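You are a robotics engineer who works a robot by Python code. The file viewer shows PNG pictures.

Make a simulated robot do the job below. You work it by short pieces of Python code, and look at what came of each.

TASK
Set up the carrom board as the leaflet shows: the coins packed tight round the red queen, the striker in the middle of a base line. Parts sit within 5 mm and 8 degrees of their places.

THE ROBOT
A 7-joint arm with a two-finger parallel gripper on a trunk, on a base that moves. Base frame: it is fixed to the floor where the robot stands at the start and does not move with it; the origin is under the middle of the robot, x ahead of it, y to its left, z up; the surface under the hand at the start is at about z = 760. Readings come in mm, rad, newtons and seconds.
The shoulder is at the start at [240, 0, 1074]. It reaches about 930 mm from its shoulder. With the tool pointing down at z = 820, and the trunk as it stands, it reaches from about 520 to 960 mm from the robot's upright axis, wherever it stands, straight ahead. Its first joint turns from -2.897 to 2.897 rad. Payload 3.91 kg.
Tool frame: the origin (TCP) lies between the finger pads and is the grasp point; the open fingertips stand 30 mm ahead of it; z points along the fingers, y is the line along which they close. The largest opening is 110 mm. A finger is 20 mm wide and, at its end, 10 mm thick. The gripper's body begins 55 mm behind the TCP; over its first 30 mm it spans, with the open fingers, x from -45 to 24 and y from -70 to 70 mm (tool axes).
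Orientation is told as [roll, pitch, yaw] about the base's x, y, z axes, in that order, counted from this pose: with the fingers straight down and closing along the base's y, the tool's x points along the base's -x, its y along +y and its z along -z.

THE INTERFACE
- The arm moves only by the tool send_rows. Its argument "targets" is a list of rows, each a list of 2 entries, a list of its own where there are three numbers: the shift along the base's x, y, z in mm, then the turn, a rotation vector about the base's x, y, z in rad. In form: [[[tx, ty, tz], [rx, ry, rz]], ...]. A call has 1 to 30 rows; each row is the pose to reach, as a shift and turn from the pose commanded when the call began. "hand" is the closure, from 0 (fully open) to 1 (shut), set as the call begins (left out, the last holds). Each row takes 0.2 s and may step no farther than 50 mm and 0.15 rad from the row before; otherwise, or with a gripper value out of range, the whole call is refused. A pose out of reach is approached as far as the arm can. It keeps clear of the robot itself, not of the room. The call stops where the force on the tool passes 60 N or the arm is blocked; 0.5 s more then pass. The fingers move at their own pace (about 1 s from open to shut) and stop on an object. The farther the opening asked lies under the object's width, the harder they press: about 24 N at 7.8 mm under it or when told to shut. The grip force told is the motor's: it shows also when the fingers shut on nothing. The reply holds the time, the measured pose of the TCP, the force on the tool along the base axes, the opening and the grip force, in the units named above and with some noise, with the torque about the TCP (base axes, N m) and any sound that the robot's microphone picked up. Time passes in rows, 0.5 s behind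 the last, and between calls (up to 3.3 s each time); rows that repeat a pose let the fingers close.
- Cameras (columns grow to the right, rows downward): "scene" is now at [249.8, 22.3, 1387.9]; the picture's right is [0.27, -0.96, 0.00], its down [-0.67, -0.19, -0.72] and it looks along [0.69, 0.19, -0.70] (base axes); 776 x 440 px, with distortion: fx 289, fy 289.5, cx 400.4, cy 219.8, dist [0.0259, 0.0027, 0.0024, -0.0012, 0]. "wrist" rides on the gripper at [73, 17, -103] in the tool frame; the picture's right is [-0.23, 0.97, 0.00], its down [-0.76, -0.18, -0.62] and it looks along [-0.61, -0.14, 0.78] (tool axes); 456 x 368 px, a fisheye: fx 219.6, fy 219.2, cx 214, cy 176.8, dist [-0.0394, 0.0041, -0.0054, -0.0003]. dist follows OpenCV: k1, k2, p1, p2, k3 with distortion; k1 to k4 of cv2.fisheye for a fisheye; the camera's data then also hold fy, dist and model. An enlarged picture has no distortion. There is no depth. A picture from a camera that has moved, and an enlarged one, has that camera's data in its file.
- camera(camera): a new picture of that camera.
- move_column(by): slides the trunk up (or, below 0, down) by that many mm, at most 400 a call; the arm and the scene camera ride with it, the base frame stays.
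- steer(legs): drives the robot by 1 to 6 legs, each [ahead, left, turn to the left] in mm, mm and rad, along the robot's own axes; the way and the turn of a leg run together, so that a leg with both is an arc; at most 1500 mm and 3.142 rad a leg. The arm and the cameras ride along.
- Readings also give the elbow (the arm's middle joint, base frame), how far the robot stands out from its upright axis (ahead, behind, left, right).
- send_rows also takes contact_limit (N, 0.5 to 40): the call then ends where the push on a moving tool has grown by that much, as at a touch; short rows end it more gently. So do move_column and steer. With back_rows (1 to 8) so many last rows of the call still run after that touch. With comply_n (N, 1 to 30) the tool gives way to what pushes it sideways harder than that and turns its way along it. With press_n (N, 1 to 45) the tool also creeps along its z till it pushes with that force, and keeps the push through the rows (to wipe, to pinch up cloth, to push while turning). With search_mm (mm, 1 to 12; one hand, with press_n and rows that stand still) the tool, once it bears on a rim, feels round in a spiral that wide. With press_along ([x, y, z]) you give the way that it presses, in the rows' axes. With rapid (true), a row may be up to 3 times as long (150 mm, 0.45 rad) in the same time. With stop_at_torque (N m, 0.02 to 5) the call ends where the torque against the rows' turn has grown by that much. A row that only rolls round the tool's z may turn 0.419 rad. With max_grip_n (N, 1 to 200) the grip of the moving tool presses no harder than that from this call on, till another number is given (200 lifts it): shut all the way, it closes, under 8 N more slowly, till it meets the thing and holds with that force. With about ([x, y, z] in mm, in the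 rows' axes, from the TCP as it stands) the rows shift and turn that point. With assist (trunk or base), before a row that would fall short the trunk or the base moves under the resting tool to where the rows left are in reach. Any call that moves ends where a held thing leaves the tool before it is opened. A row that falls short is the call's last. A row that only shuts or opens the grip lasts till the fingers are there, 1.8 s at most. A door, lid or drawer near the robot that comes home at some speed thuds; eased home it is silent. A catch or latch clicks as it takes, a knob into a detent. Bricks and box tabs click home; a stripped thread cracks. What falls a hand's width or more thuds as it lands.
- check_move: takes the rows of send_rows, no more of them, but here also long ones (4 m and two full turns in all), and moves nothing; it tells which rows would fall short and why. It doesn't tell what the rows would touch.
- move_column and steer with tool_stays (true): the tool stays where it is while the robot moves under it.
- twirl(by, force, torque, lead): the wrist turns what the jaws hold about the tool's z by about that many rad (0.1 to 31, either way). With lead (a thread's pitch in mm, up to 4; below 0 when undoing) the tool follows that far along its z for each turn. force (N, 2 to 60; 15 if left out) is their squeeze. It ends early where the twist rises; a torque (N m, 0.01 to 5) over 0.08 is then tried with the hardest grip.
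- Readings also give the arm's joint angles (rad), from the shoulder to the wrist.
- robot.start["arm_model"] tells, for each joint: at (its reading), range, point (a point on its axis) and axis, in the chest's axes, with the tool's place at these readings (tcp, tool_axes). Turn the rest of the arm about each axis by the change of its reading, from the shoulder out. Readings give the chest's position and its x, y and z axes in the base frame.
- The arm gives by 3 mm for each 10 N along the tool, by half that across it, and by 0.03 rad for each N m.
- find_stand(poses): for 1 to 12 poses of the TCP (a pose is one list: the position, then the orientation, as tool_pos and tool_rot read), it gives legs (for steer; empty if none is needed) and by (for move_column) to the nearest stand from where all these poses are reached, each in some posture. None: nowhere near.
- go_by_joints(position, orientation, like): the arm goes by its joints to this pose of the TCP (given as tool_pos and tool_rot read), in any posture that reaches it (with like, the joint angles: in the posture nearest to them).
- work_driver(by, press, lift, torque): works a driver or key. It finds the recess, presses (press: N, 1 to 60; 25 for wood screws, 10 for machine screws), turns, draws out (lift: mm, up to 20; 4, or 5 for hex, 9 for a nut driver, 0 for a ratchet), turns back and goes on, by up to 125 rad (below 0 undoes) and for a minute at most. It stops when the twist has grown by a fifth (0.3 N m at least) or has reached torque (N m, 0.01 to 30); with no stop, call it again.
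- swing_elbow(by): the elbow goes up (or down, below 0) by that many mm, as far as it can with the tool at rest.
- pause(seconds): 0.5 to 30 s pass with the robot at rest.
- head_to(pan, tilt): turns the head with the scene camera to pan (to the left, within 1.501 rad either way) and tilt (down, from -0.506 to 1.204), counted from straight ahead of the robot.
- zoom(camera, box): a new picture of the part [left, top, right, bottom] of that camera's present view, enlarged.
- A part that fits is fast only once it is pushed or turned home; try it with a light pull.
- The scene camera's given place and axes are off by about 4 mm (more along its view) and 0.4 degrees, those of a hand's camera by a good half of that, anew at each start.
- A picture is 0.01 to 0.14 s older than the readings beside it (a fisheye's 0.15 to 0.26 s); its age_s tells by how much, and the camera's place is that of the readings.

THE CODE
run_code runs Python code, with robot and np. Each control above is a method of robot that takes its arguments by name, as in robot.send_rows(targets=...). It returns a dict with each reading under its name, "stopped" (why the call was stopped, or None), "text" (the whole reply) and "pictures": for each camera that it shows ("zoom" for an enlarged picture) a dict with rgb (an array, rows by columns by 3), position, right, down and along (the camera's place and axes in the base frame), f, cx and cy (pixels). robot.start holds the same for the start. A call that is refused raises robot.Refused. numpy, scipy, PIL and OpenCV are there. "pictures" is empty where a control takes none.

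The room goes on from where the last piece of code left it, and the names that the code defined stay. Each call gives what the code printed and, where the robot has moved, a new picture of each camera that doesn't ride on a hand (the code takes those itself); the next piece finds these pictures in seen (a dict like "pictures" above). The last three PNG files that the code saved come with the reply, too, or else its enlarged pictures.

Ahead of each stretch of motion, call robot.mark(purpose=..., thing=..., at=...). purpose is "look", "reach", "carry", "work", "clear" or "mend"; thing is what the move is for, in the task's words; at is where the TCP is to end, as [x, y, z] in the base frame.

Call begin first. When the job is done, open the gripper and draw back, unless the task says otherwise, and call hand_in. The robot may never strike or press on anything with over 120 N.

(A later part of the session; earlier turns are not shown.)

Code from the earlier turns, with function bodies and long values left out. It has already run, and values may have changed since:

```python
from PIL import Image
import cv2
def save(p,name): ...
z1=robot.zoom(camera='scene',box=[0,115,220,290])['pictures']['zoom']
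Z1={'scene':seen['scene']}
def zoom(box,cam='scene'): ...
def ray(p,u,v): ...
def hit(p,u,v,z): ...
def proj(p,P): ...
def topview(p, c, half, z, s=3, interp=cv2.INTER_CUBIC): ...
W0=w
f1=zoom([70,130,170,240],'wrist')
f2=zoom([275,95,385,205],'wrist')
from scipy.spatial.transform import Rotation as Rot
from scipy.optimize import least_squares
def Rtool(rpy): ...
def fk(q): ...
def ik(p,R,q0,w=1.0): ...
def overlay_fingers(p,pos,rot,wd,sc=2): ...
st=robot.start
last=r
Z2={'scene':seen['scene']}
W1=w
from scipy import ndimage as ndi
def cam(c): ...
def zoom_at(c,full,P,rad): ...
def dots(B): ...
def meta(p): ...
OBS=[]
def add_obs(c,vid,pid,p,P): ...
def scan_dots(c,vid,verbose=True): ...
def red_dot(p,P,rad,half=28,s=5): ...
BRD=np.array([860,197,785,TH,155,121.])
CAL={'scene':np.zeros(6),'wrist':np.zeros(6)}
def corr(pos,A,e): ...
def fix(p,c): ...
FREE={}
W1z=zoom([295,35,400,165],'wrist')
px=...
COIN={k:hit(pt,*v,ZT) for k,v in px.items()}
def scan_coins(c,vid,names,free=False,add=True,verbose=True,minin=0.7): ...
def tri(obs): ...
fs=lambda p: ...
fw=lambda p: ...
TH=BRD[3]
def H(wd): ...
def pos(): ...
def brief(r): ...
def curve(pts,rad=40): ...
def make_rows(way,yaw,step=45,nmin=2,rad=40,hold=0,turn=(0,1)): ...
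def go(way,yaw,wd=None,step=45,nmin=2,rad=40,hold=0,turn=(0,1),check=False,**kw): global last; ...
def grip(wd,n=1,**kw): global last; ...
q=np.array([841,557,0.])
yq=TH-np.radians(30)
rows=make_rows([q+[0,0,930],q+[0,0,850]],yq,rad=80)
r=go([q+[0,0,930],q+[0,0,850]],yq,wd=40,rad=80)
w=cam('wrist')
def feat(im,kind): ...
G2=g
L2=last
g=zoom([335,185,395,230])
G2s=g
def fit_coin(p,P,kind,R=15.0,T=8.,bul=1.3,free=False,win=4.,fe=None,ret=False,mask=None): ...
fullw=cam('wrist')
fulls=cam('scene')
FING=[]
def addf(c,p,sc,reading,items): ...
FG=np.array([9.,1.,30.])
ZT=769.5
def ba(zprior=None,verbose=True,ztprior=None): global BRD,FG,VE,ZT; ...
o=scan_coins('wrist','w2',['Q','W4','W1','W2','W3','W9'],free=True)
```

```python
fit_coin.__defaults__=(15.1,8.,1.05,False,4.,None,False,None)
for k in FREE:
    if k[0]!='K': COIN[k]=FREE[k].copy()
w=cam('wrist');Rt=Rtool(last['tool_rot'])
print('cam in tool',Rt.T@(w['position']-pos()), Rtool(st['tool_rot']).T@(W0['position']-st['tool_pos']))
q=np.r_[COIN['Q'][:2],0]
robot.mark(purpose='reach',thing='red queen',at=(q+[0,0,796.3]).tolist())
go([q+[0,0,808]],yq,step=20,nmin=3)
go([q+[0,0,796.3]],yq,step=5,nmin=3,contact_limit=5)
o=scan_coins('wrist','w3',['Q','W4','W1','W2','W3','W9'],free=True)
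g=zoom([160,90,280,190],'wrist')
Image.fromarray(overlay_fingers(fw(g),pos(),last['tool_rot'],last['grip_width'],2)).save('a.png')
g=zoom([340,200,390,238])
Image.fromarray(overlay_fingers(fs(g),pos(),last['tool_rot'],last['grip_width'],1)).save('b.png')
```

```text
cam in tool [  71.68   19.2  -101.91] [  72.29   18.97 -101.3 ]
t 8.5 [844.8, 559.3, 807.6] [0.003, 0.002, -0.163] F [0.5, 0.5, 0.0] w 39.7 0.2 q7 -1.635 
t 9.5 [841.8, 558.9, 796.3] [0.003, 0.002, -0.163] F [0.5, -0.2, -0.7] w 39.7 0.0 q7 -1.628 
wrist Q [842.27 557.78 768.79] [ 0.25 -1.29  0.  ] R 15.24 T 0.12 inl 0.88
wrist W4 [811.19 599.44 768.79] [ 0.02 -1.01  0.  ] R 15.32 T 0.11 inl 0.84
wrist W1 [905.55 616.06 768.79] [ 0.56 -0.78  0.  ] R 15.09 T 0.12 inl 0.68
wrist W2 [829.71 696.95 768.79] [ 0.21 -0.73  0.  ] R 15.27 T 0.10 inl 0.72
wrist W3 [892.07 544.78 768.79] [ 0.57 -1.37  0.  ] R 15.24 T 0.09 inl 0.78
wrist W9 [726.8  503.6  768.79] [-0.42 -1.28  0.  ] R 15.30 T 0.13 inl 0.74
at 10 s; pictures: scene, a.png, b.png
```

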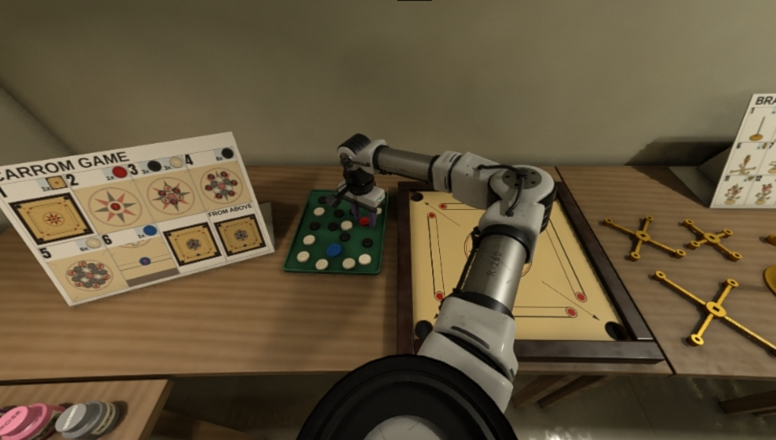

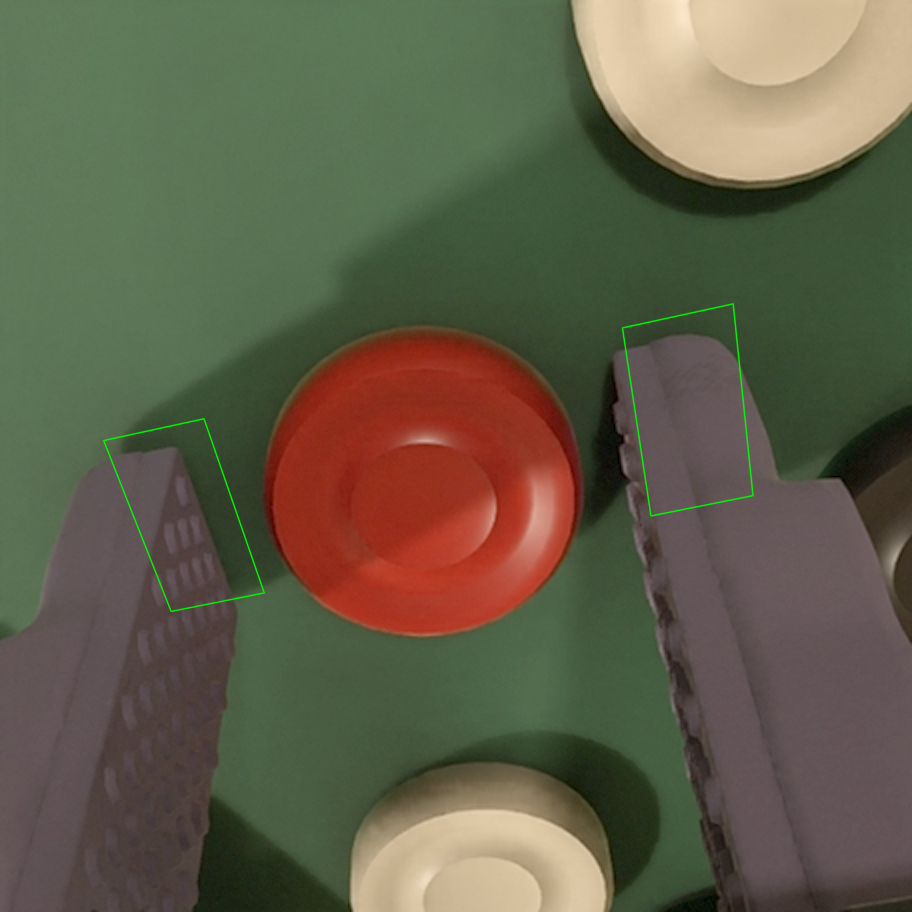

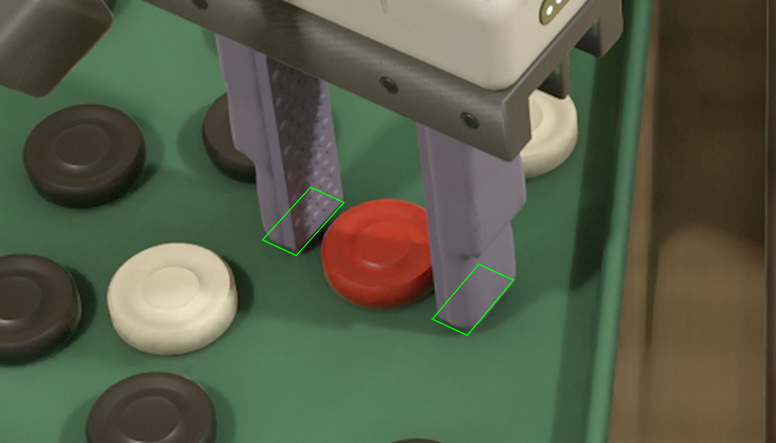

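```python
def axes(p): return np.stack([p['right'],p['down'],p['along']],1)
Rt=Rtool(last['tool_rot'])
np.set_printoptions(precision=3,suppress=True)
for i in range(3):
    rr=robot.camera(camera='wrist');w=rr['pictures']['wrist']
    print(w['position'],Rt.T@(w['position']-pos()),(Rt.T@axes(w)).T.ravel(),w['age_s'])
print(rr.keys())
for nm,p,rd in (('W0',W0,st),('f1',f1,st),('G2',G2,L2),('fullw',fullw,L2)):
    R=Rtool(rd['tool_rot']);print(nm,p['position'],R.T@(p['position']-rd['tool_pos']),(R.T@axes(p)).T.ravel())
R=Rtool([0.001,0.002,0.354]);print('W1',R.T@(W1['position']-[785.8,326.7,1041.8]),(R.T@axes(W1)).T.ravel())
print(Z2['scene']['position'],Z2['scene']['along'],G2s['position'],G2s['along'],g['position'],g['along'])
print(last['text'])
```

```text
[774.4 586.9 899.9] [  71.257   17.002 -103.407] [-0.228  0.974 -0.002 -0.761 -0.179 -0.623 -0.607 -0.141  0.782] 0.158
[774.4 586.9 899.9] [  71.257   17.002 -103.407] [-0.228  0.974 -0.002 -0.761 -0.179 -0.623 -0.607 -0.141  0.782] 0.158
[774.4 586.9 899.9] [  71.257   17.002 -103.407] [-0.228  0.974 -0.002 -0.761 -0.179 -0.623 -0.607 -0.141  0.782] 0.158
dict_keys(['stopped', 'text', 'taken', 'pictures'])
W0 [ 573.4  -76.  1143.3] [  72.285   18.971 -101.303] [-0.228  0.973 -0.002 -0.76  -0.179 -0.624 -0.608 -0.141  0.781]
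f1 [ 573.4  -76.  1143.3] [  72.285   18.971 -101.303] [-0.228  0.973 -0.002 -0.76  -0.179 -0.624 -0.608 -0.141  0.781]
G2 [771.4 587.8 951.5] [  71.679   19.203 -101.913] [-0.229  0.973 -0.001 -0.763 -0.18  -0.621 -0.604 -0.142  0.784]
fullw [771.4 587.8 951.5] [  71.679   19.203 -101.913] [-0.229  0.973 -0.001 -0.763 -0.18  -0.621 -0.604 -0.142  0.784]
W1 [  71.445   17.049 -101.24 ] [-0.227  0.974  0.001 -0.76  -0.177 -0.625 -0.608 -0.142  0.781]
[ 381.4  278.4 1381.5] [ 0.618  0.23  -0.752] [ 381.4  278.3 1381.4] [ 0.618  0.23  -0.752] [ 381.4  278.4 1381.4] [ 0.618  0.23  -0.752]
t: 9.5
tool_pos: [841.8, 558.9, 796.3]
tool_rot: [0.003, 0.002, -0.163]
contact_force: [0.5, -0.2, -0.7]
wrist_torque: [-0.01, 0.01, 0.01]
grip_width: 39.7
finger_force: 0.0
joint angles: [0.599, 1.587, -1.77, 1.599, -1.557, 1.368, -1.628]
elbow: [729.9, 222.3, 1068.3]
joints allow a turn about the tool's z of: [4.712, -1.222]
trunk travel left (down, up): [-589.0, 94.0]
robot x, y, heading: [151.0, 193.9, 0.347]
stands out: [828.0, 340.0, 340.0, 340.0]
chest position: [278.2, 240.2, 1072.7]
chest axes: [[0.9383, 0.3457, 0.0], [-0.3457, 0.9383, 0.0], [0.0, 0.0, 1.0]]
head pan, tilt: [0.002, 0.85]
at 10 s; pictures: none, as the robot has not moved
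```

```python
L3=last;W3f=cam('wrist')
grip(25.5)
g=zoom([160,90,280,190],'wrist');G3=g
Image.fromarray(overlay_fingers(fw(g),pos(),last['tool_rot'],last['grip_width'],2)).save('a.png')
Rt=Rtool(last['tool_rot']);print(g['position'],Rt.T@(g['position']-pos()))
print(fit_coin(fw(g),COIN['Q'],'Q'))
```

```text
t 10.5 [841.8, 558.8, 796.3] [0.0, 0.002, -0.164] F [0.5, -0.4, -0.2] w 29.1 9.2 q7 -1.627 
[772.9 587.5 898.3] [  72.865   17.066 -101.854]
{'c': array([840.451, 556.847, 768.789]), 'R': np.float64(15.119660083953733), 'T': np.float64(0.10601121118078109), 'inl': np.float64(0.8083333333333333)}
at 11 s; pictures: scene, a.png
```

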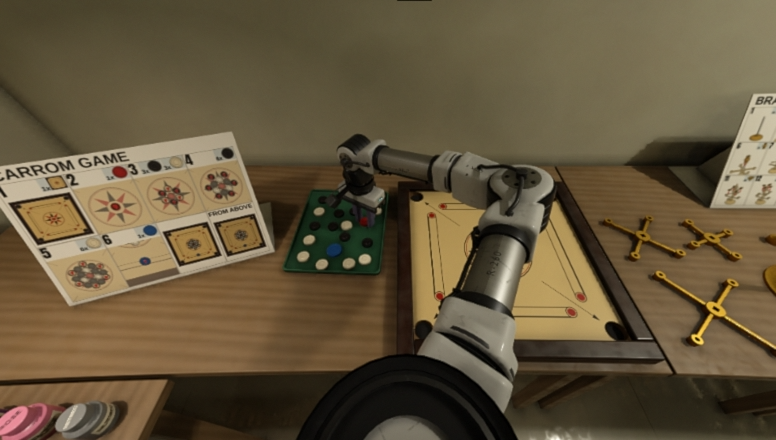

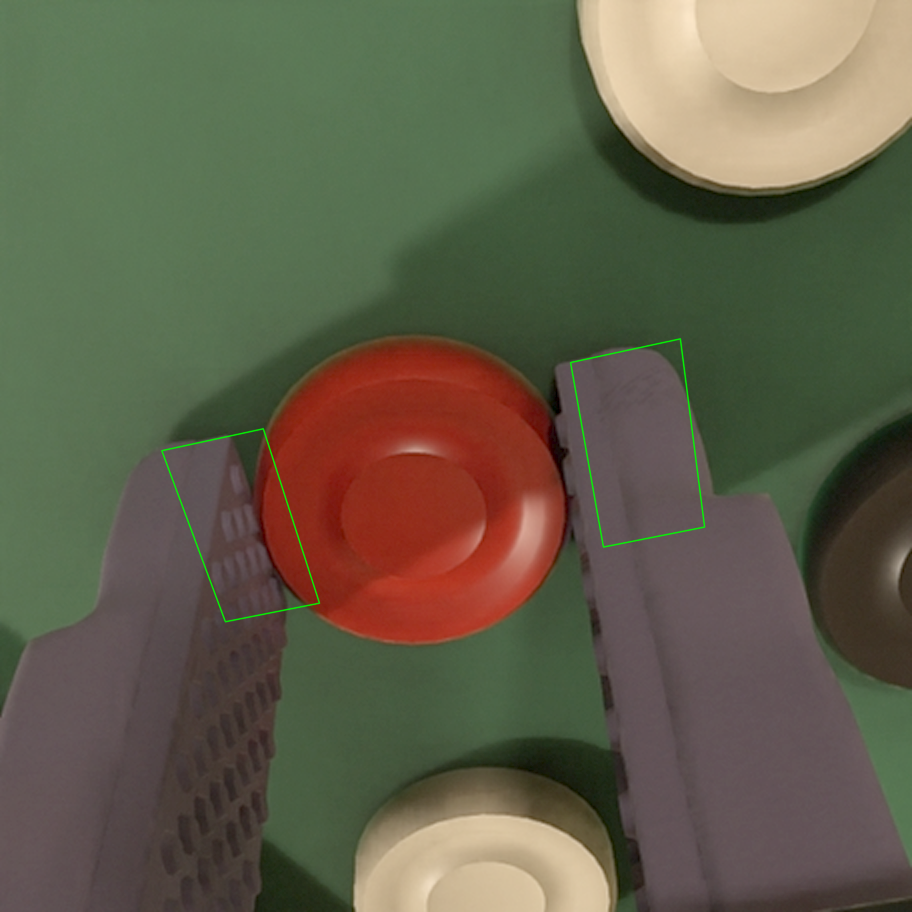

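```python
np.set_printoptions(precision=2,suppress=True)
MP=np.array([72.5,17.5,-102.3]);MA=np.array([[-0.228,0.9736,-0.001],[-0.761,-0.179,-0.6235],[-0.607,-0.1415,0.782]]).T
u_,_,v_=np.linalg.svd(MA);MA=u_@v_
def wpose(rd):
    R=Rtool(rd['tool_rot']);return np.array(rd['tool_pos'])+R@MP,R@MA
def setpose(p,o,A):
    q=dict(p);q.update(position=o,right=A[:,0],down=A[:,1],along=A[:,2]);return q
def cam(c):
    p=robot.camera(camera=c)['pictures'][c]
    return setpose(p,*wpose(last)) if c=='wrist' else p
def zoom(box,c='scene'):
    p=robot.zoom(camera=c,box=box)['pictures']['zoom']
    return setpose(p,*wpose(last)) if c=='wrist' else p
RD={'w1':{'tool_pos':[785.75,326.6,1041.7],'tool_rot':[0,0.002,0.354]},'w2':L2,'w3':L3}
OBS[:]=[(c,v,k,*wpose(RD[v]),d) if c=='wrist' else (c,v,k,p_,A,d) for c,v,k,p_,A,d in OBS if v!='w3']
FING[:]=[(c,t+R@MP,R@MA,d,R,t,sx,sy,wd) if c=='wrist' else (c,p_,A,d,R,t,sx,sy,wd) for c,p_,A,d,R,t,sx,sy,wd in FING]
o=scan_coins('wrist','w4',['W4','W1','W2','W3','W9'],free=True,minin=0.6)
ba()
G3=setpose(G3,*wpose(last));r_=fit_coin(fw(G3),np.r_[COIN['Q'][:2],ZT],'Q');print(r_)
held=Rtool(last['tool_rot']).T@(r_['c']-pos());print('held',held)
zpick=pos()[2]
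c=np.r_[BRD[:2],0];p=np.r_[pos()[:2],0]
robot.mark(purpose='carry',thing='red queen',at=[BRD[0],BRD[1],810])
go([p+[0,0,880],c+[0,0,880],c+[0,0,828]],yq,rad=60,hold=1,check=True)
w=cam('wrist');Image.fromarray(w['rgb']).resize((912,736),Image.BICUBIC).save('w.png')
g=zoom([160,90,280,190],'wrist');save(g,'a.png')
```

```text
wrist W4 [810.41 600.06 768.79] [-0.76 -0.39  0.  ] R 15.27 T 0.11 inl 0.87
wrist W1 [904.42 616.22 768.79] [-0.58 -0.62  0.  ] R 15.14 T 0.10 inl 0.62
wrist W2 [828.84 697.11 768.79] [-0.66 -0.58  0.  ] R 15.21 T 0.09 inl 0.75
wrist W3 [890.74 545.6  768.79] [-0.76 -0.55  0.  ] R 15.11 T 0.10 inl 0.72
wrist W9 [726.16 504.48 768.79] [-1.06 -0.39  0.  ] R 15.26 T 0.12 inl 0.75
cost 32.30122442559275 46
B [862.19 197.29 778.99   0.36 158.34 123.13] 20.479251408424638 [0.59 0.39 1.11 0.   0.22 0.17]
scene [-5.09  1.44 -4.77  1.17  2.6  -2.38] [0.83 0.78 1.27 0.78 1.09 1.5 ]
wrist [-1.07  0.05  3.48 -0.84 -1.53  0.25] [0.23 0.6  0.97 1.29 1.27 1.34]
finger [ 9.42  0.99 29.7 ] [0.13 0.23 0.91] ZT 768.9794784657448 1.0671362148437673
s2 [-0.1  -0.   -0.02  0.21 -0.67 -0.03]
w1 [-0.22  0.01  0.19 -0.53 -0.95 -0.  ]
w2 [ 0.28 -0.31 -0.01  0.98  0.65  0.46]
w4 [-0.21  0.28 -0.18 -0.42 -0.2  -0.19]
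{'c': array([841.27, 558.9 , 768.98]), 'R': np.float64(15.096090385193312), 'T': np.float64(0.10103937972374416), 'inl': np.float64(0.7916666666666666)}
held [ 0.49  0.02 27.32]
every row is in reach
t 13.8 [862.8, 195.6, 827.8] [0.0, 0.001, -0.164] F [0.2, 0.3, -0.1] w 29.1 8.7 q7 -2.225
at 14 s; pictures: scene, w.png, a.png
```

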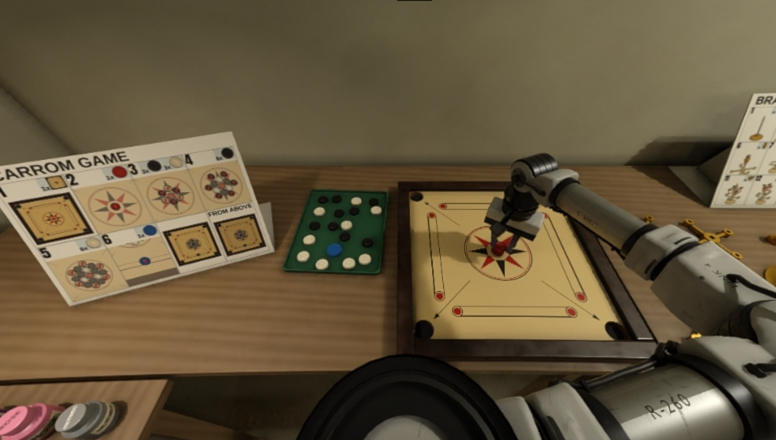

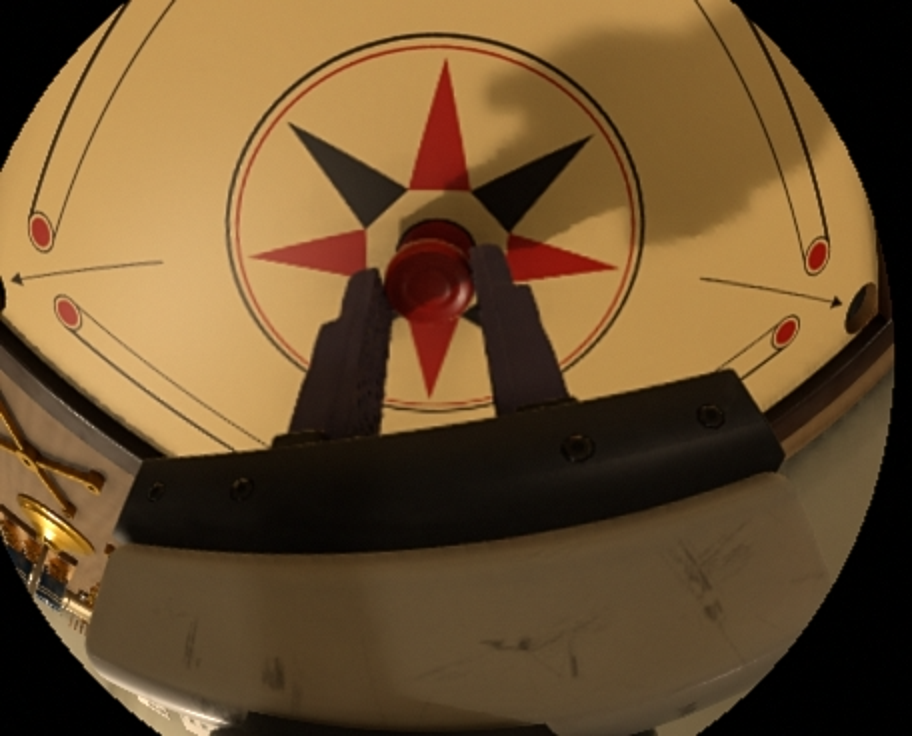

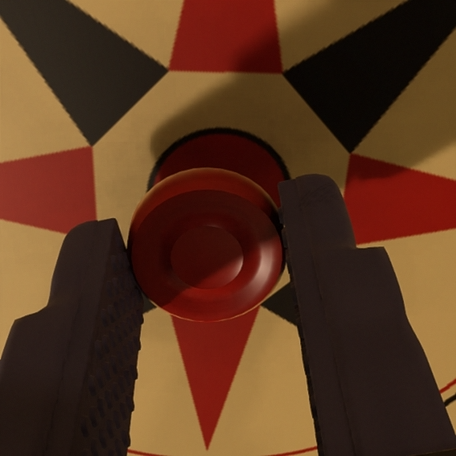

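```python
RR=82.7
def fit_ring(p,c=None,z=None,R=None):
    c=np.array(BRD[:2] if c is None else c,float);z=BRD[2] if z is None else z;R=R or RR
    F=np.log(p['rgb'][...,0].astype(float)+20)
    ang=np.linspace(0,2*np.pi,240,endpoint=False);n=np.stack([np.cos(ang),np.sin(ang)],-1)
    for w,fsn in ((5,.8),(2,.15)):
        s=np.arange(-w-3,w+3.01,.05);pts=c+(R+s)[None,:,None]*n[:,None,:]
        uv=proj(p,np.c_[pts.reshape(-1,2),np.full(pts.shape[0]*pts.shape[1],z)])
        v=ndi.map_coordinates(F,[uv[:,1],uv[:,0]],order=1,mode='nearest').reshape(pts.shape[:2])
        v=ndi.gaussian_filter1d(v,10,axis=1)
        g=np.minimum(np.roll(v,40,1),np.roll(v,-40,1))-v;g2=(np.roll(v,40,1)+np.roll(v,-40,1))/2-v
        g[:,:60]=0;g[:,-60:]=0;g2[g<0.6*g.max(1,keepdims=True)]=-9
        j=g2.argmax(1);ok=g.max(1)>0.22;e=s[j];A=np.c_[n,np.ones(len(n))]
        x=least_squares(lambda x:(A@x-e)[ok],np.zeros(3),loss='cauchy',f_scale=fsn).x
        c=c+x[:2];R+=x[2];res=A@x-e;inl=ok&(abs(res)<.4)
    return dict(c=c,R=R,inl=inl.mean(),sd=res[inl].std())
scan_dots('wrist','w5')
ba()
print('scene ring',fit_ring(fs(Z2['centre'])))
RR=fit_ring(fs(Z2['centre']))['R']
print('wrist ring',fit_ring(fw(cam('wrist'))))
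Rt=Rtool(last['tool_rot'])
print(fit_coin(fw(g),pos()+Rt@held,'Q',win=2),pos()+Rt@held)
gs=zoom([470,215,530,270]);Image.fromarray(overlay_fingers(fs(gs),pos(),last['tool_rot'],last['grip_width'],1)).save('b.png')
print(fit_coin(fs(gs),pos()+Rt@held,'Q',win=3))
```

```text
wrist 1 [969.66 372.95 778.99] [2.22 4.92 0.  ] 8.81 1118.5
wrist 4 [756.57  26.97 778.99] [-0.36  0.42  0.  ] 8.68 690.7
wrist 5 [923.75 393.91 778.99] [1.62 5.21 0.  ] 8.8 774.9
wrist 8 [802.38   6.15 778.99] [0.14 0.27 0.  ] 8.58 1021.6
cost 43.78955756521232 50
B [863.25 197.28 778.52   0.36 158.52 123.27] 20.60582571303399 [0.44 0.29 1.07 0.   0.16 0.12]
scene [-4.15  1.48 -4.82  1.43  1.44 -4.02] [0.69 0.78 1.12 0.78 0.94 1.24]
wrist [-1.22 -0.01  3.35 -1.37 -0.47 -1.63] [0.2  0.6  0.95 1.17 1.07 0.98]
finger [ 9.44  1.02 29.69] [0.13 0.22 0.91] ZT 768.8583157396895 1.063829495834454
s2 [-0.1   0.   -0.02  0.14 -0.79 -0.09]
w1 [-0.3   0.09  0.49 -1.08 -0.62 -0.11]
w2 [ 0.36 -0.36 -0.01  1.16  0.88  0.52]
w4 [-0.13  0.2  -0.13 -0.28  0.02 -0.14]
w5 [-0.21  0.05 -0.37  0.18 -0.97 -0.49]
scene ring {'c': array([863.4 , 196.74]), 'R': np.float64(82.90418212800162), 'inl': np.float64(1.0), 'sd': np.float64(0.045646326132573176)}
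wrist ring {'c': array([863.09, 197.75]), 'R': np.float64(82.53012401025975), 'inl': np.float64(0.8083333333333333), 'sd': np.float64(0.09232062442032665)}
{'c': array([862.26, 195.59, 800.48]), 'R': np.float64(14.798058418989644), 'T': np.float64(0.10960249390932104), 'inl': np.float64(0.8333333333333334)} [862.29 195.7  800.48]
{'c': array([862.34, 194.77, 800.48]), 'R': np.float64(14.533449031520782), 'T': np.float64(0.10412106405230802), 'inl': np.float64(0.625)}
at 14 s; pictures: b.png
```

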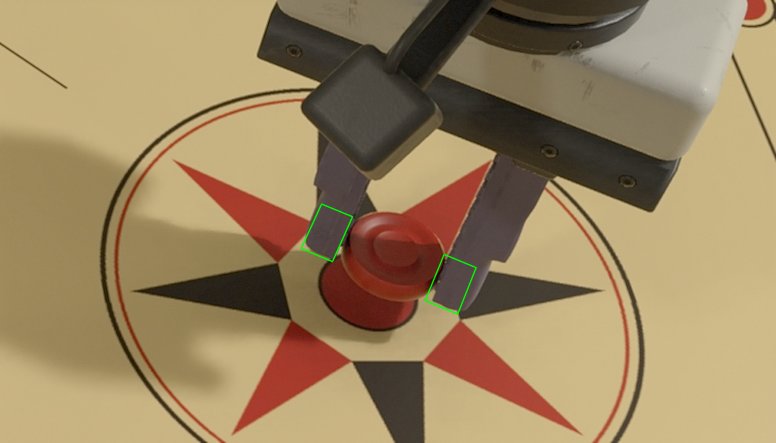

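```python
t=pos()+[0.9,2.1,0];t[2]=809.3
go([t+[0,0,7],t],yq,step=7,nmin=4,hold=2,rad=5)
print(last['text'])
w=cam('wrist');rg=fit_ring(fw(w));print(rg)
g=zoom([160,90,280,190],'wrist');Rt=Rtool(last['tool_rot'])
print(fit_coin(fw(g),pos()+Rt@held,'Q',win=2),pos()+Rt@held)
save(g,'a.png');save(zoom([470,225,530,275]),'b.png')
```

```text
t 15.1 [862.3, 197.8, 811.1] [0.0, 0.002, -0.164] F [1.2, -0.6, -0.3] w 29.1 9.3 q7 -2.215 
t: 15.1
tool_pos: [862.3, 197.8, 811.1]
tool_rot: [0.0, 0.002, -0.164]
contact_force: [1.2, -0.6, -0.3]
mean force: [0.09, 0.14, -0.14]
wrist_torque: [0.01, 0.01, -0.01]
grip_width: 29.1
finger_force: 9.3
joint angles: [1.403, 1.616, -1.754, 1.817, -1.569, 1.382, -2.215]
elbow: [581.9, -20.1, 1082.4]
joints allow a turn about the tool's z of: [5.236, -0.698]
trunk travel left (down, up): [-589.0, 94.0]
robot x, y, heading: [151.0, 193.9, 0.347]
stands out: [721.0, 340.0, 340.0, 414.0]
chest position: [278.7, 239.6, 1072.3]
chest axes: [[0.9383, 0.3457, 0.0], [-0.3457, 0.9383, 0.0], [0.0, 0.0, 1.0]]
head pan, tilt: [0.002, 0.85]
{'c': array([863.06, 195.59]), 'R': np.float64(83.1691199089656), 'inl': np.float64(0.7375), 'sd': np.float64(0.09701300544357169)}
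{'c': array([861.79, 197.81, 783.78]), 'R': np.float64(14.82724856368145), 'T': np.float64(0.0991144287524829), 'inl': np.float64(0.875)} [861.77 197.9  783.78]
at 15 s; pictures: scene, a.png, b.png
```

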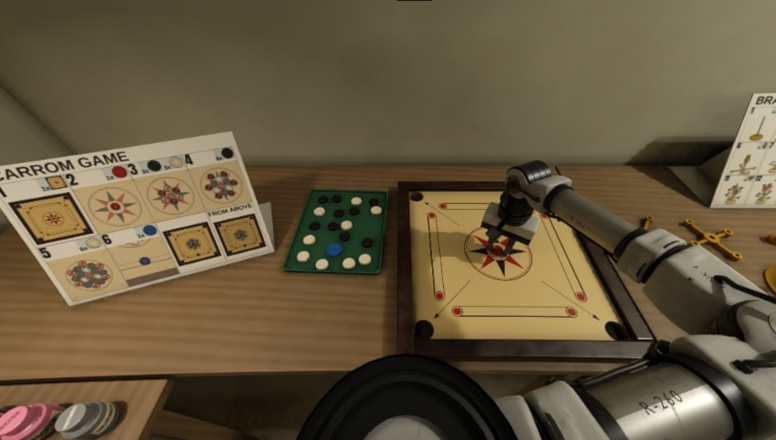

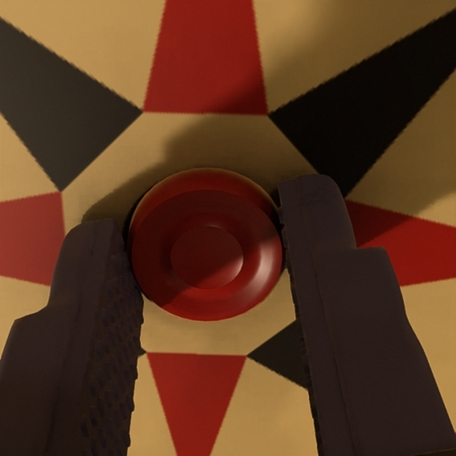

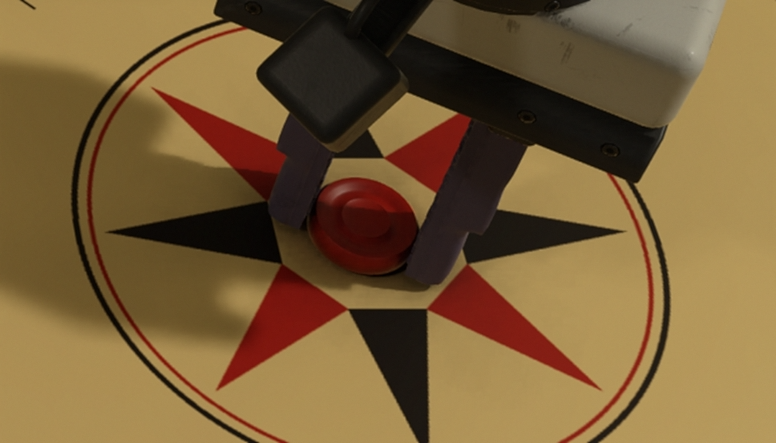

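```python
def state(kind='Q',show=True):
    w=cam('wrist');rg=fit_ring(fw(w));o=fw(w)['position'];k=RR/rg['R']
    # true camera place over the board
    ot=np.r_[BRD[:2]+(o[:2]-rg['c'])*k,BRD[2]+(o[2]-BRD[2])*k];d=ot-o
    raw=robot.camera(camera='wrist')['pictures']['wrist']
    if show: print('true-reading',d,'ring inl %.2f'%rg['inl'],'given cam-reading',raw['position']-w['position'])
    return d
d=state();print('coin rel centre',pos()+d+Rt@held-BRD[:3])
gs=zoom([470,225,530,275]);print(fit_coin(fs(gs),pos()+d+Rt@held,'Q',win=3),fit_ring(fs(zoom([455,222,542,285]))))
t=pos()+[1.2,-1.8,-1.5]
go([t],yq,step=1.2,nmin=3,hold=2)
print(last.get('mean force'),last['joint angles'],last['chest position'])
d=state();Rt=Rtool(last['tool_rot']);print('coin rel centre',pos()+d+Rt@held-BRD[:3])
g=zoom([160,90,280,190],'wrist')
save(g,'a.png');save(zoom([470,225,530,275]),'b.png')
```

```text
true-reading [ 0.41  1.6  -0.42] ring inl 0.74 given cam-reading [ 0.17  1.43 -0.74]
coin rel centre [-1.07  2.23  4.84]
{'c': array([861.71, 198.95, 783.36]), 'R': np.float64(14.773258161002651), 'T': np.float64(0.1170443574173471), 'inl': np.float64(0.7333333333333333)} {'c': array([863.48, 197.14]), 'R': np.float64(82.88582990953137), 'inl': np.float64(0.7291666666666666), 'sd': np.float64(0.03860493678279315)}
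t 16.2 [864.3, 197.3, 809.5] [0.0, 0.002, -0.164] F [-2.5, 0.9, 5.1] w 29.1 9.9 q7 -2.222 
[-1.78, 0.3, 4.33] [1.4, 1.614, -1.754, 1.806, -1.569, 1.382, -2.222] [278.4, 239.6, 1072.4]
true-reading [0.44 1.08 0.77] ring inl 0.74 given cam-reading [-0.33  0.63  0.46]
coin rel centre [0.96 1.2  4.43]
at 16 s; pictures: scene, a.png, b.png
```

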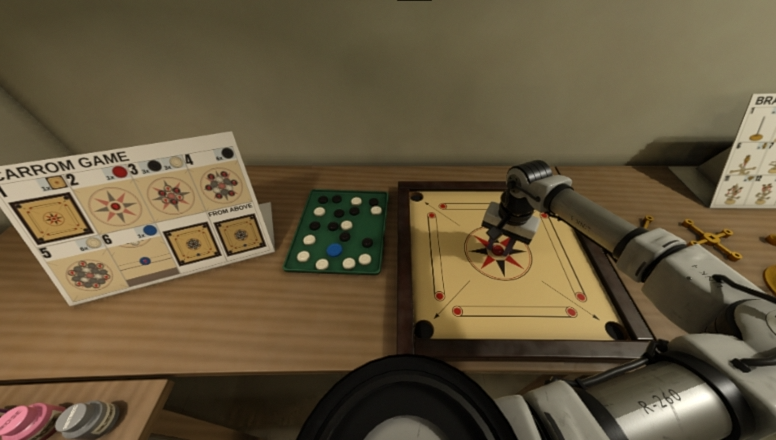

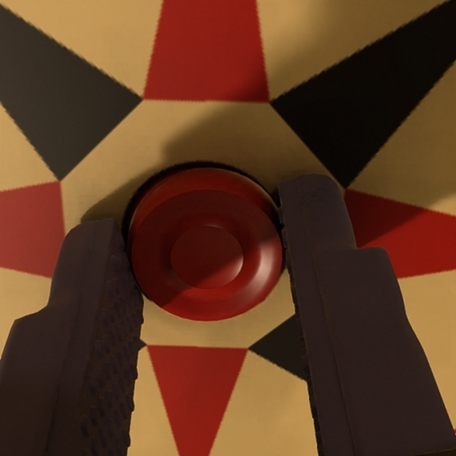

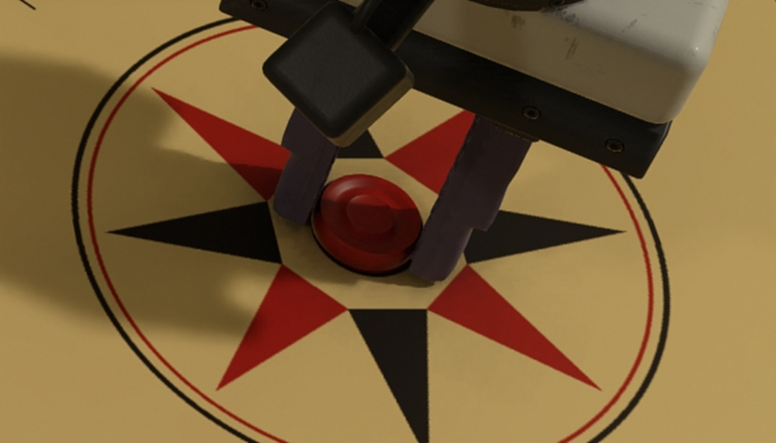

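```python
TH=BRD[3];ea=np.array([np.cos(TH),np.sin(TH)]);el=np.array([-ea[1],ea[0]])
pt=fs(Z2['tray'])
for k,v in px.items(): COIN[k]=hit(pt,*v,ZT)
o=scan_coins('scene','s3',[k for k in COIN if k!='Q'],add=False,minin=0.3)
for k in o: COIN[k]=o[k]['c']
print({k:FREE[k]-COIN[k] for k in FREE if k[0]=='W'})
def boardview(p,c,half,z,s=3):
    hx,hy=(half,half) if np.isscalar(half) else half
    i,j=np.mgrid[0:int(2*hx*s),0:int(2*hy*s)]
    xy=np.array(c[:2])+(hx-i/s)[...,None]*ea+(hy-j/s)[...,None]*el
    uv=proj(p,np.c_[xy.reshape(-1,2),np.full(i.size,z)]).reshape(i.shape+(2,)).astype(np.float32)
    return cv2.remap(p['rgb'],uv[...,0],uv[...,1],cv2.INTER_CUBIC)
gam=lambda a,g=0.6:(255*(a/255.)**g).astype(np.uint8)
TC=np.array([803,607.])
zt=fs(zoom([280,186,392,276]))
Image.fromarray(gam(boardview(zt,TC,(165,135),775,3))).save('a.png')
W1z=setpose(W1z,*wpose(RD['w1']));W1=setpose(W1,*wpose(RD['w1']))
Image.fromarray(gam(boardview(fw(W1),TC,(165,135),775,3))).save('b.png')
Image.fromarray(gam(boardview(fw(setpose(fullw,*wpose(L2))),TC,(165,135),775,3))).save('c.png')
```

```text
scene K1 [875.83 713.54 768.86] [-0.17 -0.04  0.  ] R 15.26 T 0.08 inl 0.65
scene K2 [892.88 676.32 768.86] [-0.65 -0.71  0.  ] R 15.22 T 0.08 inl 0.61
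scene W1 [904.67 617.01 768.86] [-0.52  0.12  0.  ] R 15.15 T 0.11 inl 0.82
scene K3 [921.47 567.83 768.86] [-0.42 -0.04  0.  ] R 15.17 T 0.08 inl 0.60
scene W2 [829.24 697.79 768.86] [-0.22  0.19  0.  ] R 15.15 T 0.11 inl 0.82
scene K4 [843.93 642.08 768.86] [-0.29 -0.62  0.  ] R 15.30 T 0.08 inl 0.62
scene K5 [866.78 604.58 768.86] [-0.37 -0.1   0.  ] R 15.29 T 0.08 inl 0.64
scene W3 [891.14 546.44 768.86] [-0.52 -0.22  0.  ] R 15.19 T 0.11 inl 0.81
scene K6 [778.78 682.06 768.86] [-0.51 -0.32  0.  ] R 15.31 T 0.07 inl 0.63
scene K7 [794.34 633.77 768.86] [-0.06 -0.26  0.  ] R 15.32 T 0.08 inl 0.62
scene W4 [810.7  600.64 768.86] [-0.29  0.13  0.  ] R 15.21 T 0.11 inl 0.75
scene W5 [730.79 668.79 768.86] [0.02 0.01 0.  ] R 15.20 T 0.12 inl 0.88
scene K8 [773.37 586.48 768.86] [-0.75 -0.34  0.  ] R 15.34 T 0.08 inl 0.59
scene K9 [776.75 521.77 768.86] [-0.6  -0.55  0.  ] R 15.36 T 0.07 inl 0.57
scene S [725.35 590.8  768.86] [-0.29  0.01  0.  ] R 19.78 T 0.11 inl 0.89
scene W6 [680.45 654.34 768.86] [-0.28 -0.27  0.  ] R 15.25 T 0.13 inl 0.93
scene W7 [675.88 597.88 768.86] [-0.4  0.2  0. ] R 15.32 T 0.11 inl 0.76
scene W8 [701.83 537.31 768.86] [-0.25 -0.29  0.  ] R 15.33 T 0.12 inl 0.94
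scene W9 [726.58 505.4  768.86] [-0.37 -0.34  0.  ] R 15.33 T 0.13 inl 0.96
{'W1': array([0.15, 0.52, 0.  ]), 'W2': array([0.04, 0.6 , 0.  ]), 'W3': array([0.08, 0.41, 0.  ]), 'W4': array([0.13, 0.64, 0.  ]), 'W5': array([0.04, 0.59, 0.  ]), 'W6': array([0.01, 0.56, 0.  ]), 'W7': array([0.03, 0.53, 0.  ]), 'W8': array([0.05, 0.55, 0.  ]), 'W9': array([0.07, 0.55, 0.  ])}
at 16 s; pictures: a.png, b.png, c.png
```

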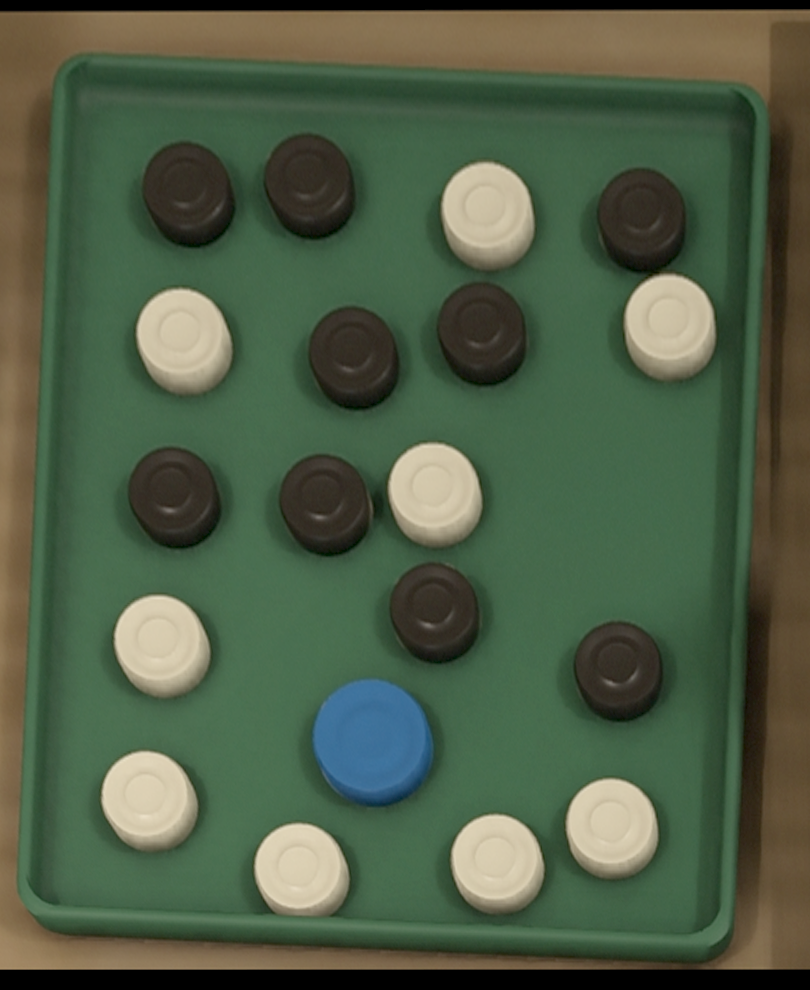

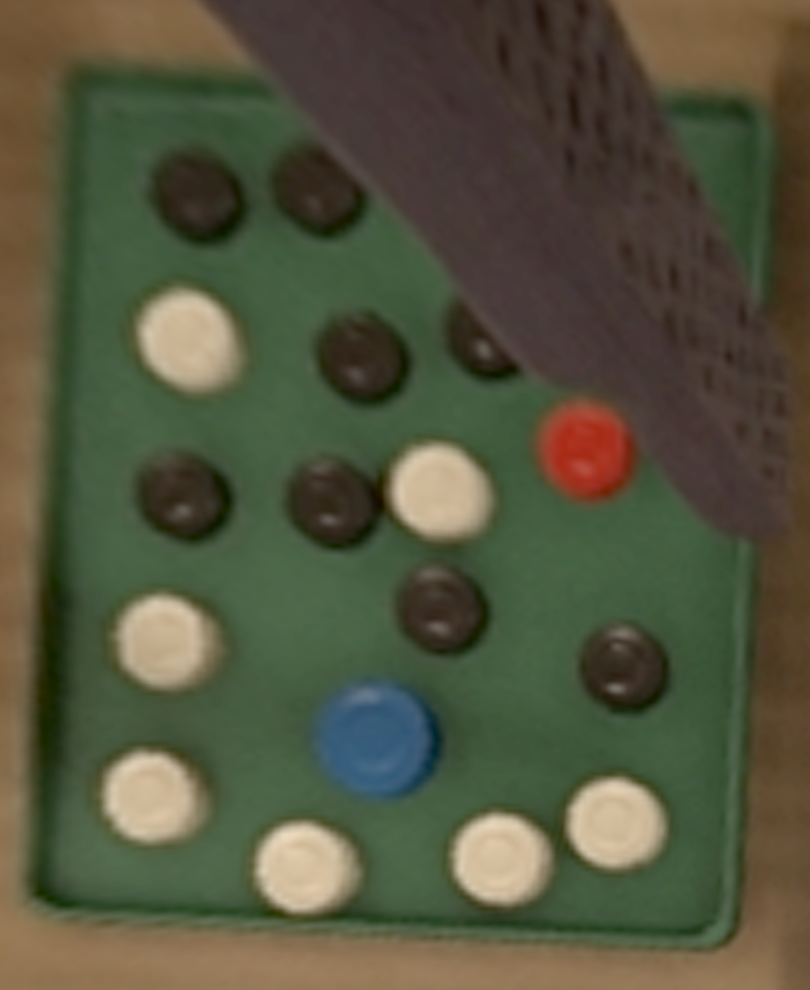

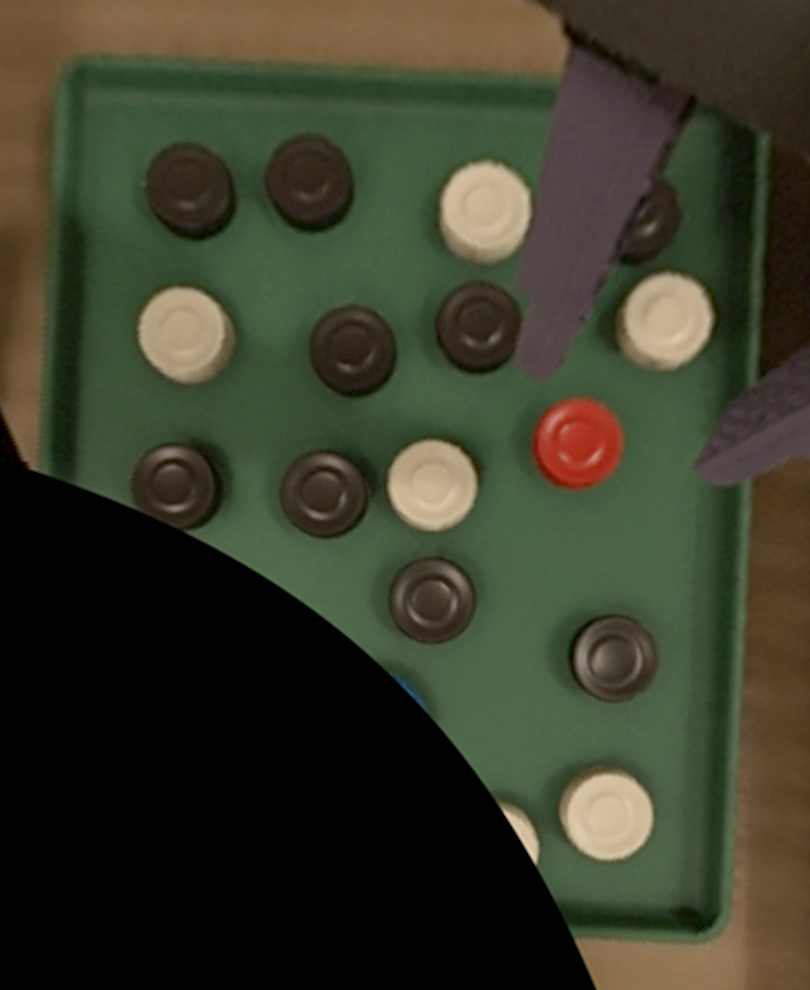

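```python
for k in COIN: COIN[k][:2]+=[0.05,0.3]
TRAY=np.array([TC+(165-v/3)*ea+(135-u/3)*el for u,v in [(86,85),(743,114),(708,918),(49,890)]])
LT=tri([(fs(z1),379,26),(fs(Z1['leaf']),643,46),(fs(Z2['scene']),231,132)])
LB=tri([(fs(Z2['tray']),88,321),(fw(W1z),297,302)]);LL=hit(fs(Z2['scene']),70,305,LB[2]);print(LT,LB,LL)
LEAF=np.array([LB+a*(LT-LB)+b*(LL-LB) for a in np.linspace(0,1,30) for b in np.linspace(0,.5,15)])
def uvec(a): return np.array([np.cos(a),np.sin(a)])
def clearance(tcp,yaw,wd,others,tray=True):
    u=uvec(yaw);v=uvec(yaw+np.pi/2);m=99
    for P,R in others:
        d=P[:2]-tcp;x=abs(d@u);y=abs(d@v)
        m=min(m,np.hypot(max(x-10,0),max(y-wd/2-11,wd/2-y,0))-R)
    if tray:
        C=np.array([tcp+a*10*u+b*(wd/2+11)*v for a in(-1,1) for b in(-1,1)])
        for i in range(4):
            e=TRAY[(i+1)%4]-TRAY[i];n=np.array([e[1],-e[0]])/np.linalg.norm(e)
            if n@(TC-TRAY[i])<0:n=-n
            m=min(m,((C-TRAY[i])@n).min())
    return m
SPH=np.array([[80,19,-110,35],[70,15,-160,25],[24,70,-60,5],[-45,70,-60,5],[24,-70,-60,5],[-45,-70,-60,5],[0,0,-150,60],[0,0,-210,70],[0,0,-260,60]],float)
def leafclear(tcp,yaw):
    P=SPH[:,:3]@Rtool([0,0,yaw]).T+np.r_[tcp,796]
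    return min((np.linalg.norm(LEAF[None]-(P+[0,0,dz])[:,None],axis=2).min(1)-SPH[:,3]).min() for dz in(0,45,90))
Rz=Rot.from_euler('z',0.353).as_matrix();CH=np.array([278.2,240.1,1072.7])
names=[k for k in COIN if k!='Q']
Q7={k:ik(Rz.T@(np.r_[COIN[k][:2],796]-CH),Rz.T@Rtool([0,0,TH]),np.array(L3['joint angles']))[0][6] for k in names}
YS=np.arange(-200,61,10)
RAD=lambda k:19.7 if k=='S' else 15.1
OPT={}
for k in names:
    for e in(-3.,3.,0.):
        L=[]
        for y in YS:
            yaw=TH+np.radians(y);tcp=COIN[k][:2]-e*uvec(yaw);wd=2*RAD(k)+9
            if abs(Q7[k]-np.radians(y))>2.8 or leafclear(tcp,yaw)<35: continue
            ct=clearance(tcp,yaw,wd,[])
            if ct<2.5: continue
            L.append((y,ct,{j:c for j in names if j!=k for c in [clearance(tcp,yaw,wd,[(COIN[j],RAD(j))],False)] if c<8}))
        OPT[k,e]=L
PITCH=30.5
def slot_xy(ring,phi): return BRD[:2]+[0,PITCH,PITCH*3**.5,2*PITCH][ring]*uvec(TH+np.radians(phi))
def tc(d): d=abs(d);return (d/90)**2
beam=[(0,-30,frozenset(names),(),())]
for stp in range(19):
    nb={}
    for cost,y0,rem,done,seq in beam:
        if stp==0: sl=[(1,0,o_) for o_ in(-20,0,20)]+[(1,60,o_) for o_ in(40,60,80)]
        elif stp==1: sl=[(1,(done[0][1]+s*60)%360,done[0][1]+s*90) for s in(-1,1)]
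        elif stp<6:
            s=1 if (done[1][1]-done[0][1])%360==60 else -1;ph=(done[-1][1]+s*60)%360;sl=[(1,ph,ph+(s*30 if stp<5 else 0))]
        elif stp<12: sl=[(2,ph,ph) for ph in range(30,360,60) if (2,ph) not in done]
        elif stp<18: sl=[(3,ph,ph) for ph in range(0,360,60) if (3,ph) not in done]
        else: sl=[(4,180,o_) for o_ in range(0,180,30)]
        for ring,ph,out in sl:
            col={1:'W' if ph%120==0 else 'K',2:'K',3:'W',4:'S'}[ring]
            for yp in range(-180,1,10):
                if (yp-out)%180: continue
                e=0. if ring==4 else(-3. if (yp-out)%360==0 else 3.)
                for k in rem:
                    if k[0]!=col: continue
                    best=None
                    for y,ct,oc in OPT[k,e]:
                        cl=min([ct]+[c for j,c in oc.items() if j in rem])
                        if cl<2.5: continue
                        c=tc(y-y0)+tc(yp-y)+0.15*max(0,7-cl)**2
                        if best is None or c<best[0]: best=(c,y,cl)
                    if best is None: continue
                    d2=done+((ring,ph),);key=(yp,rem-{k},frozenset(d2),d2[:2] if stp<5 else 0)
                    c=cost+best[0]
                    if key not in nb or nb[key][0]>c: nb[key]=(c,yp,rem-{k},d2,seq+((k,int(best[1]),e,ring,ph,out%360,yp,round(float(best[2]),1)),))
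    beam=sorted(nb.values(),key=lambda b:b[0])[:600]
    if not beam: print('dead',stp);break
print(beam[0][0]);PLAN=list(beam[0][4])
for s in PLAN: print(s)
```

```text
[ 784.8   832.79 1024.74] [669.63 733.28 768.83] [ 401.88 1054.46  768.83]
dead 10
Traceback (most recent call last):
  File "code26", line 72, in <module>
    print(beam[0][0]);PLAN=list(beam[0][4])
          ~~~~^^^
IndexError: list index out of range
at 16 s; pictures: none, as the robot has not moved
```

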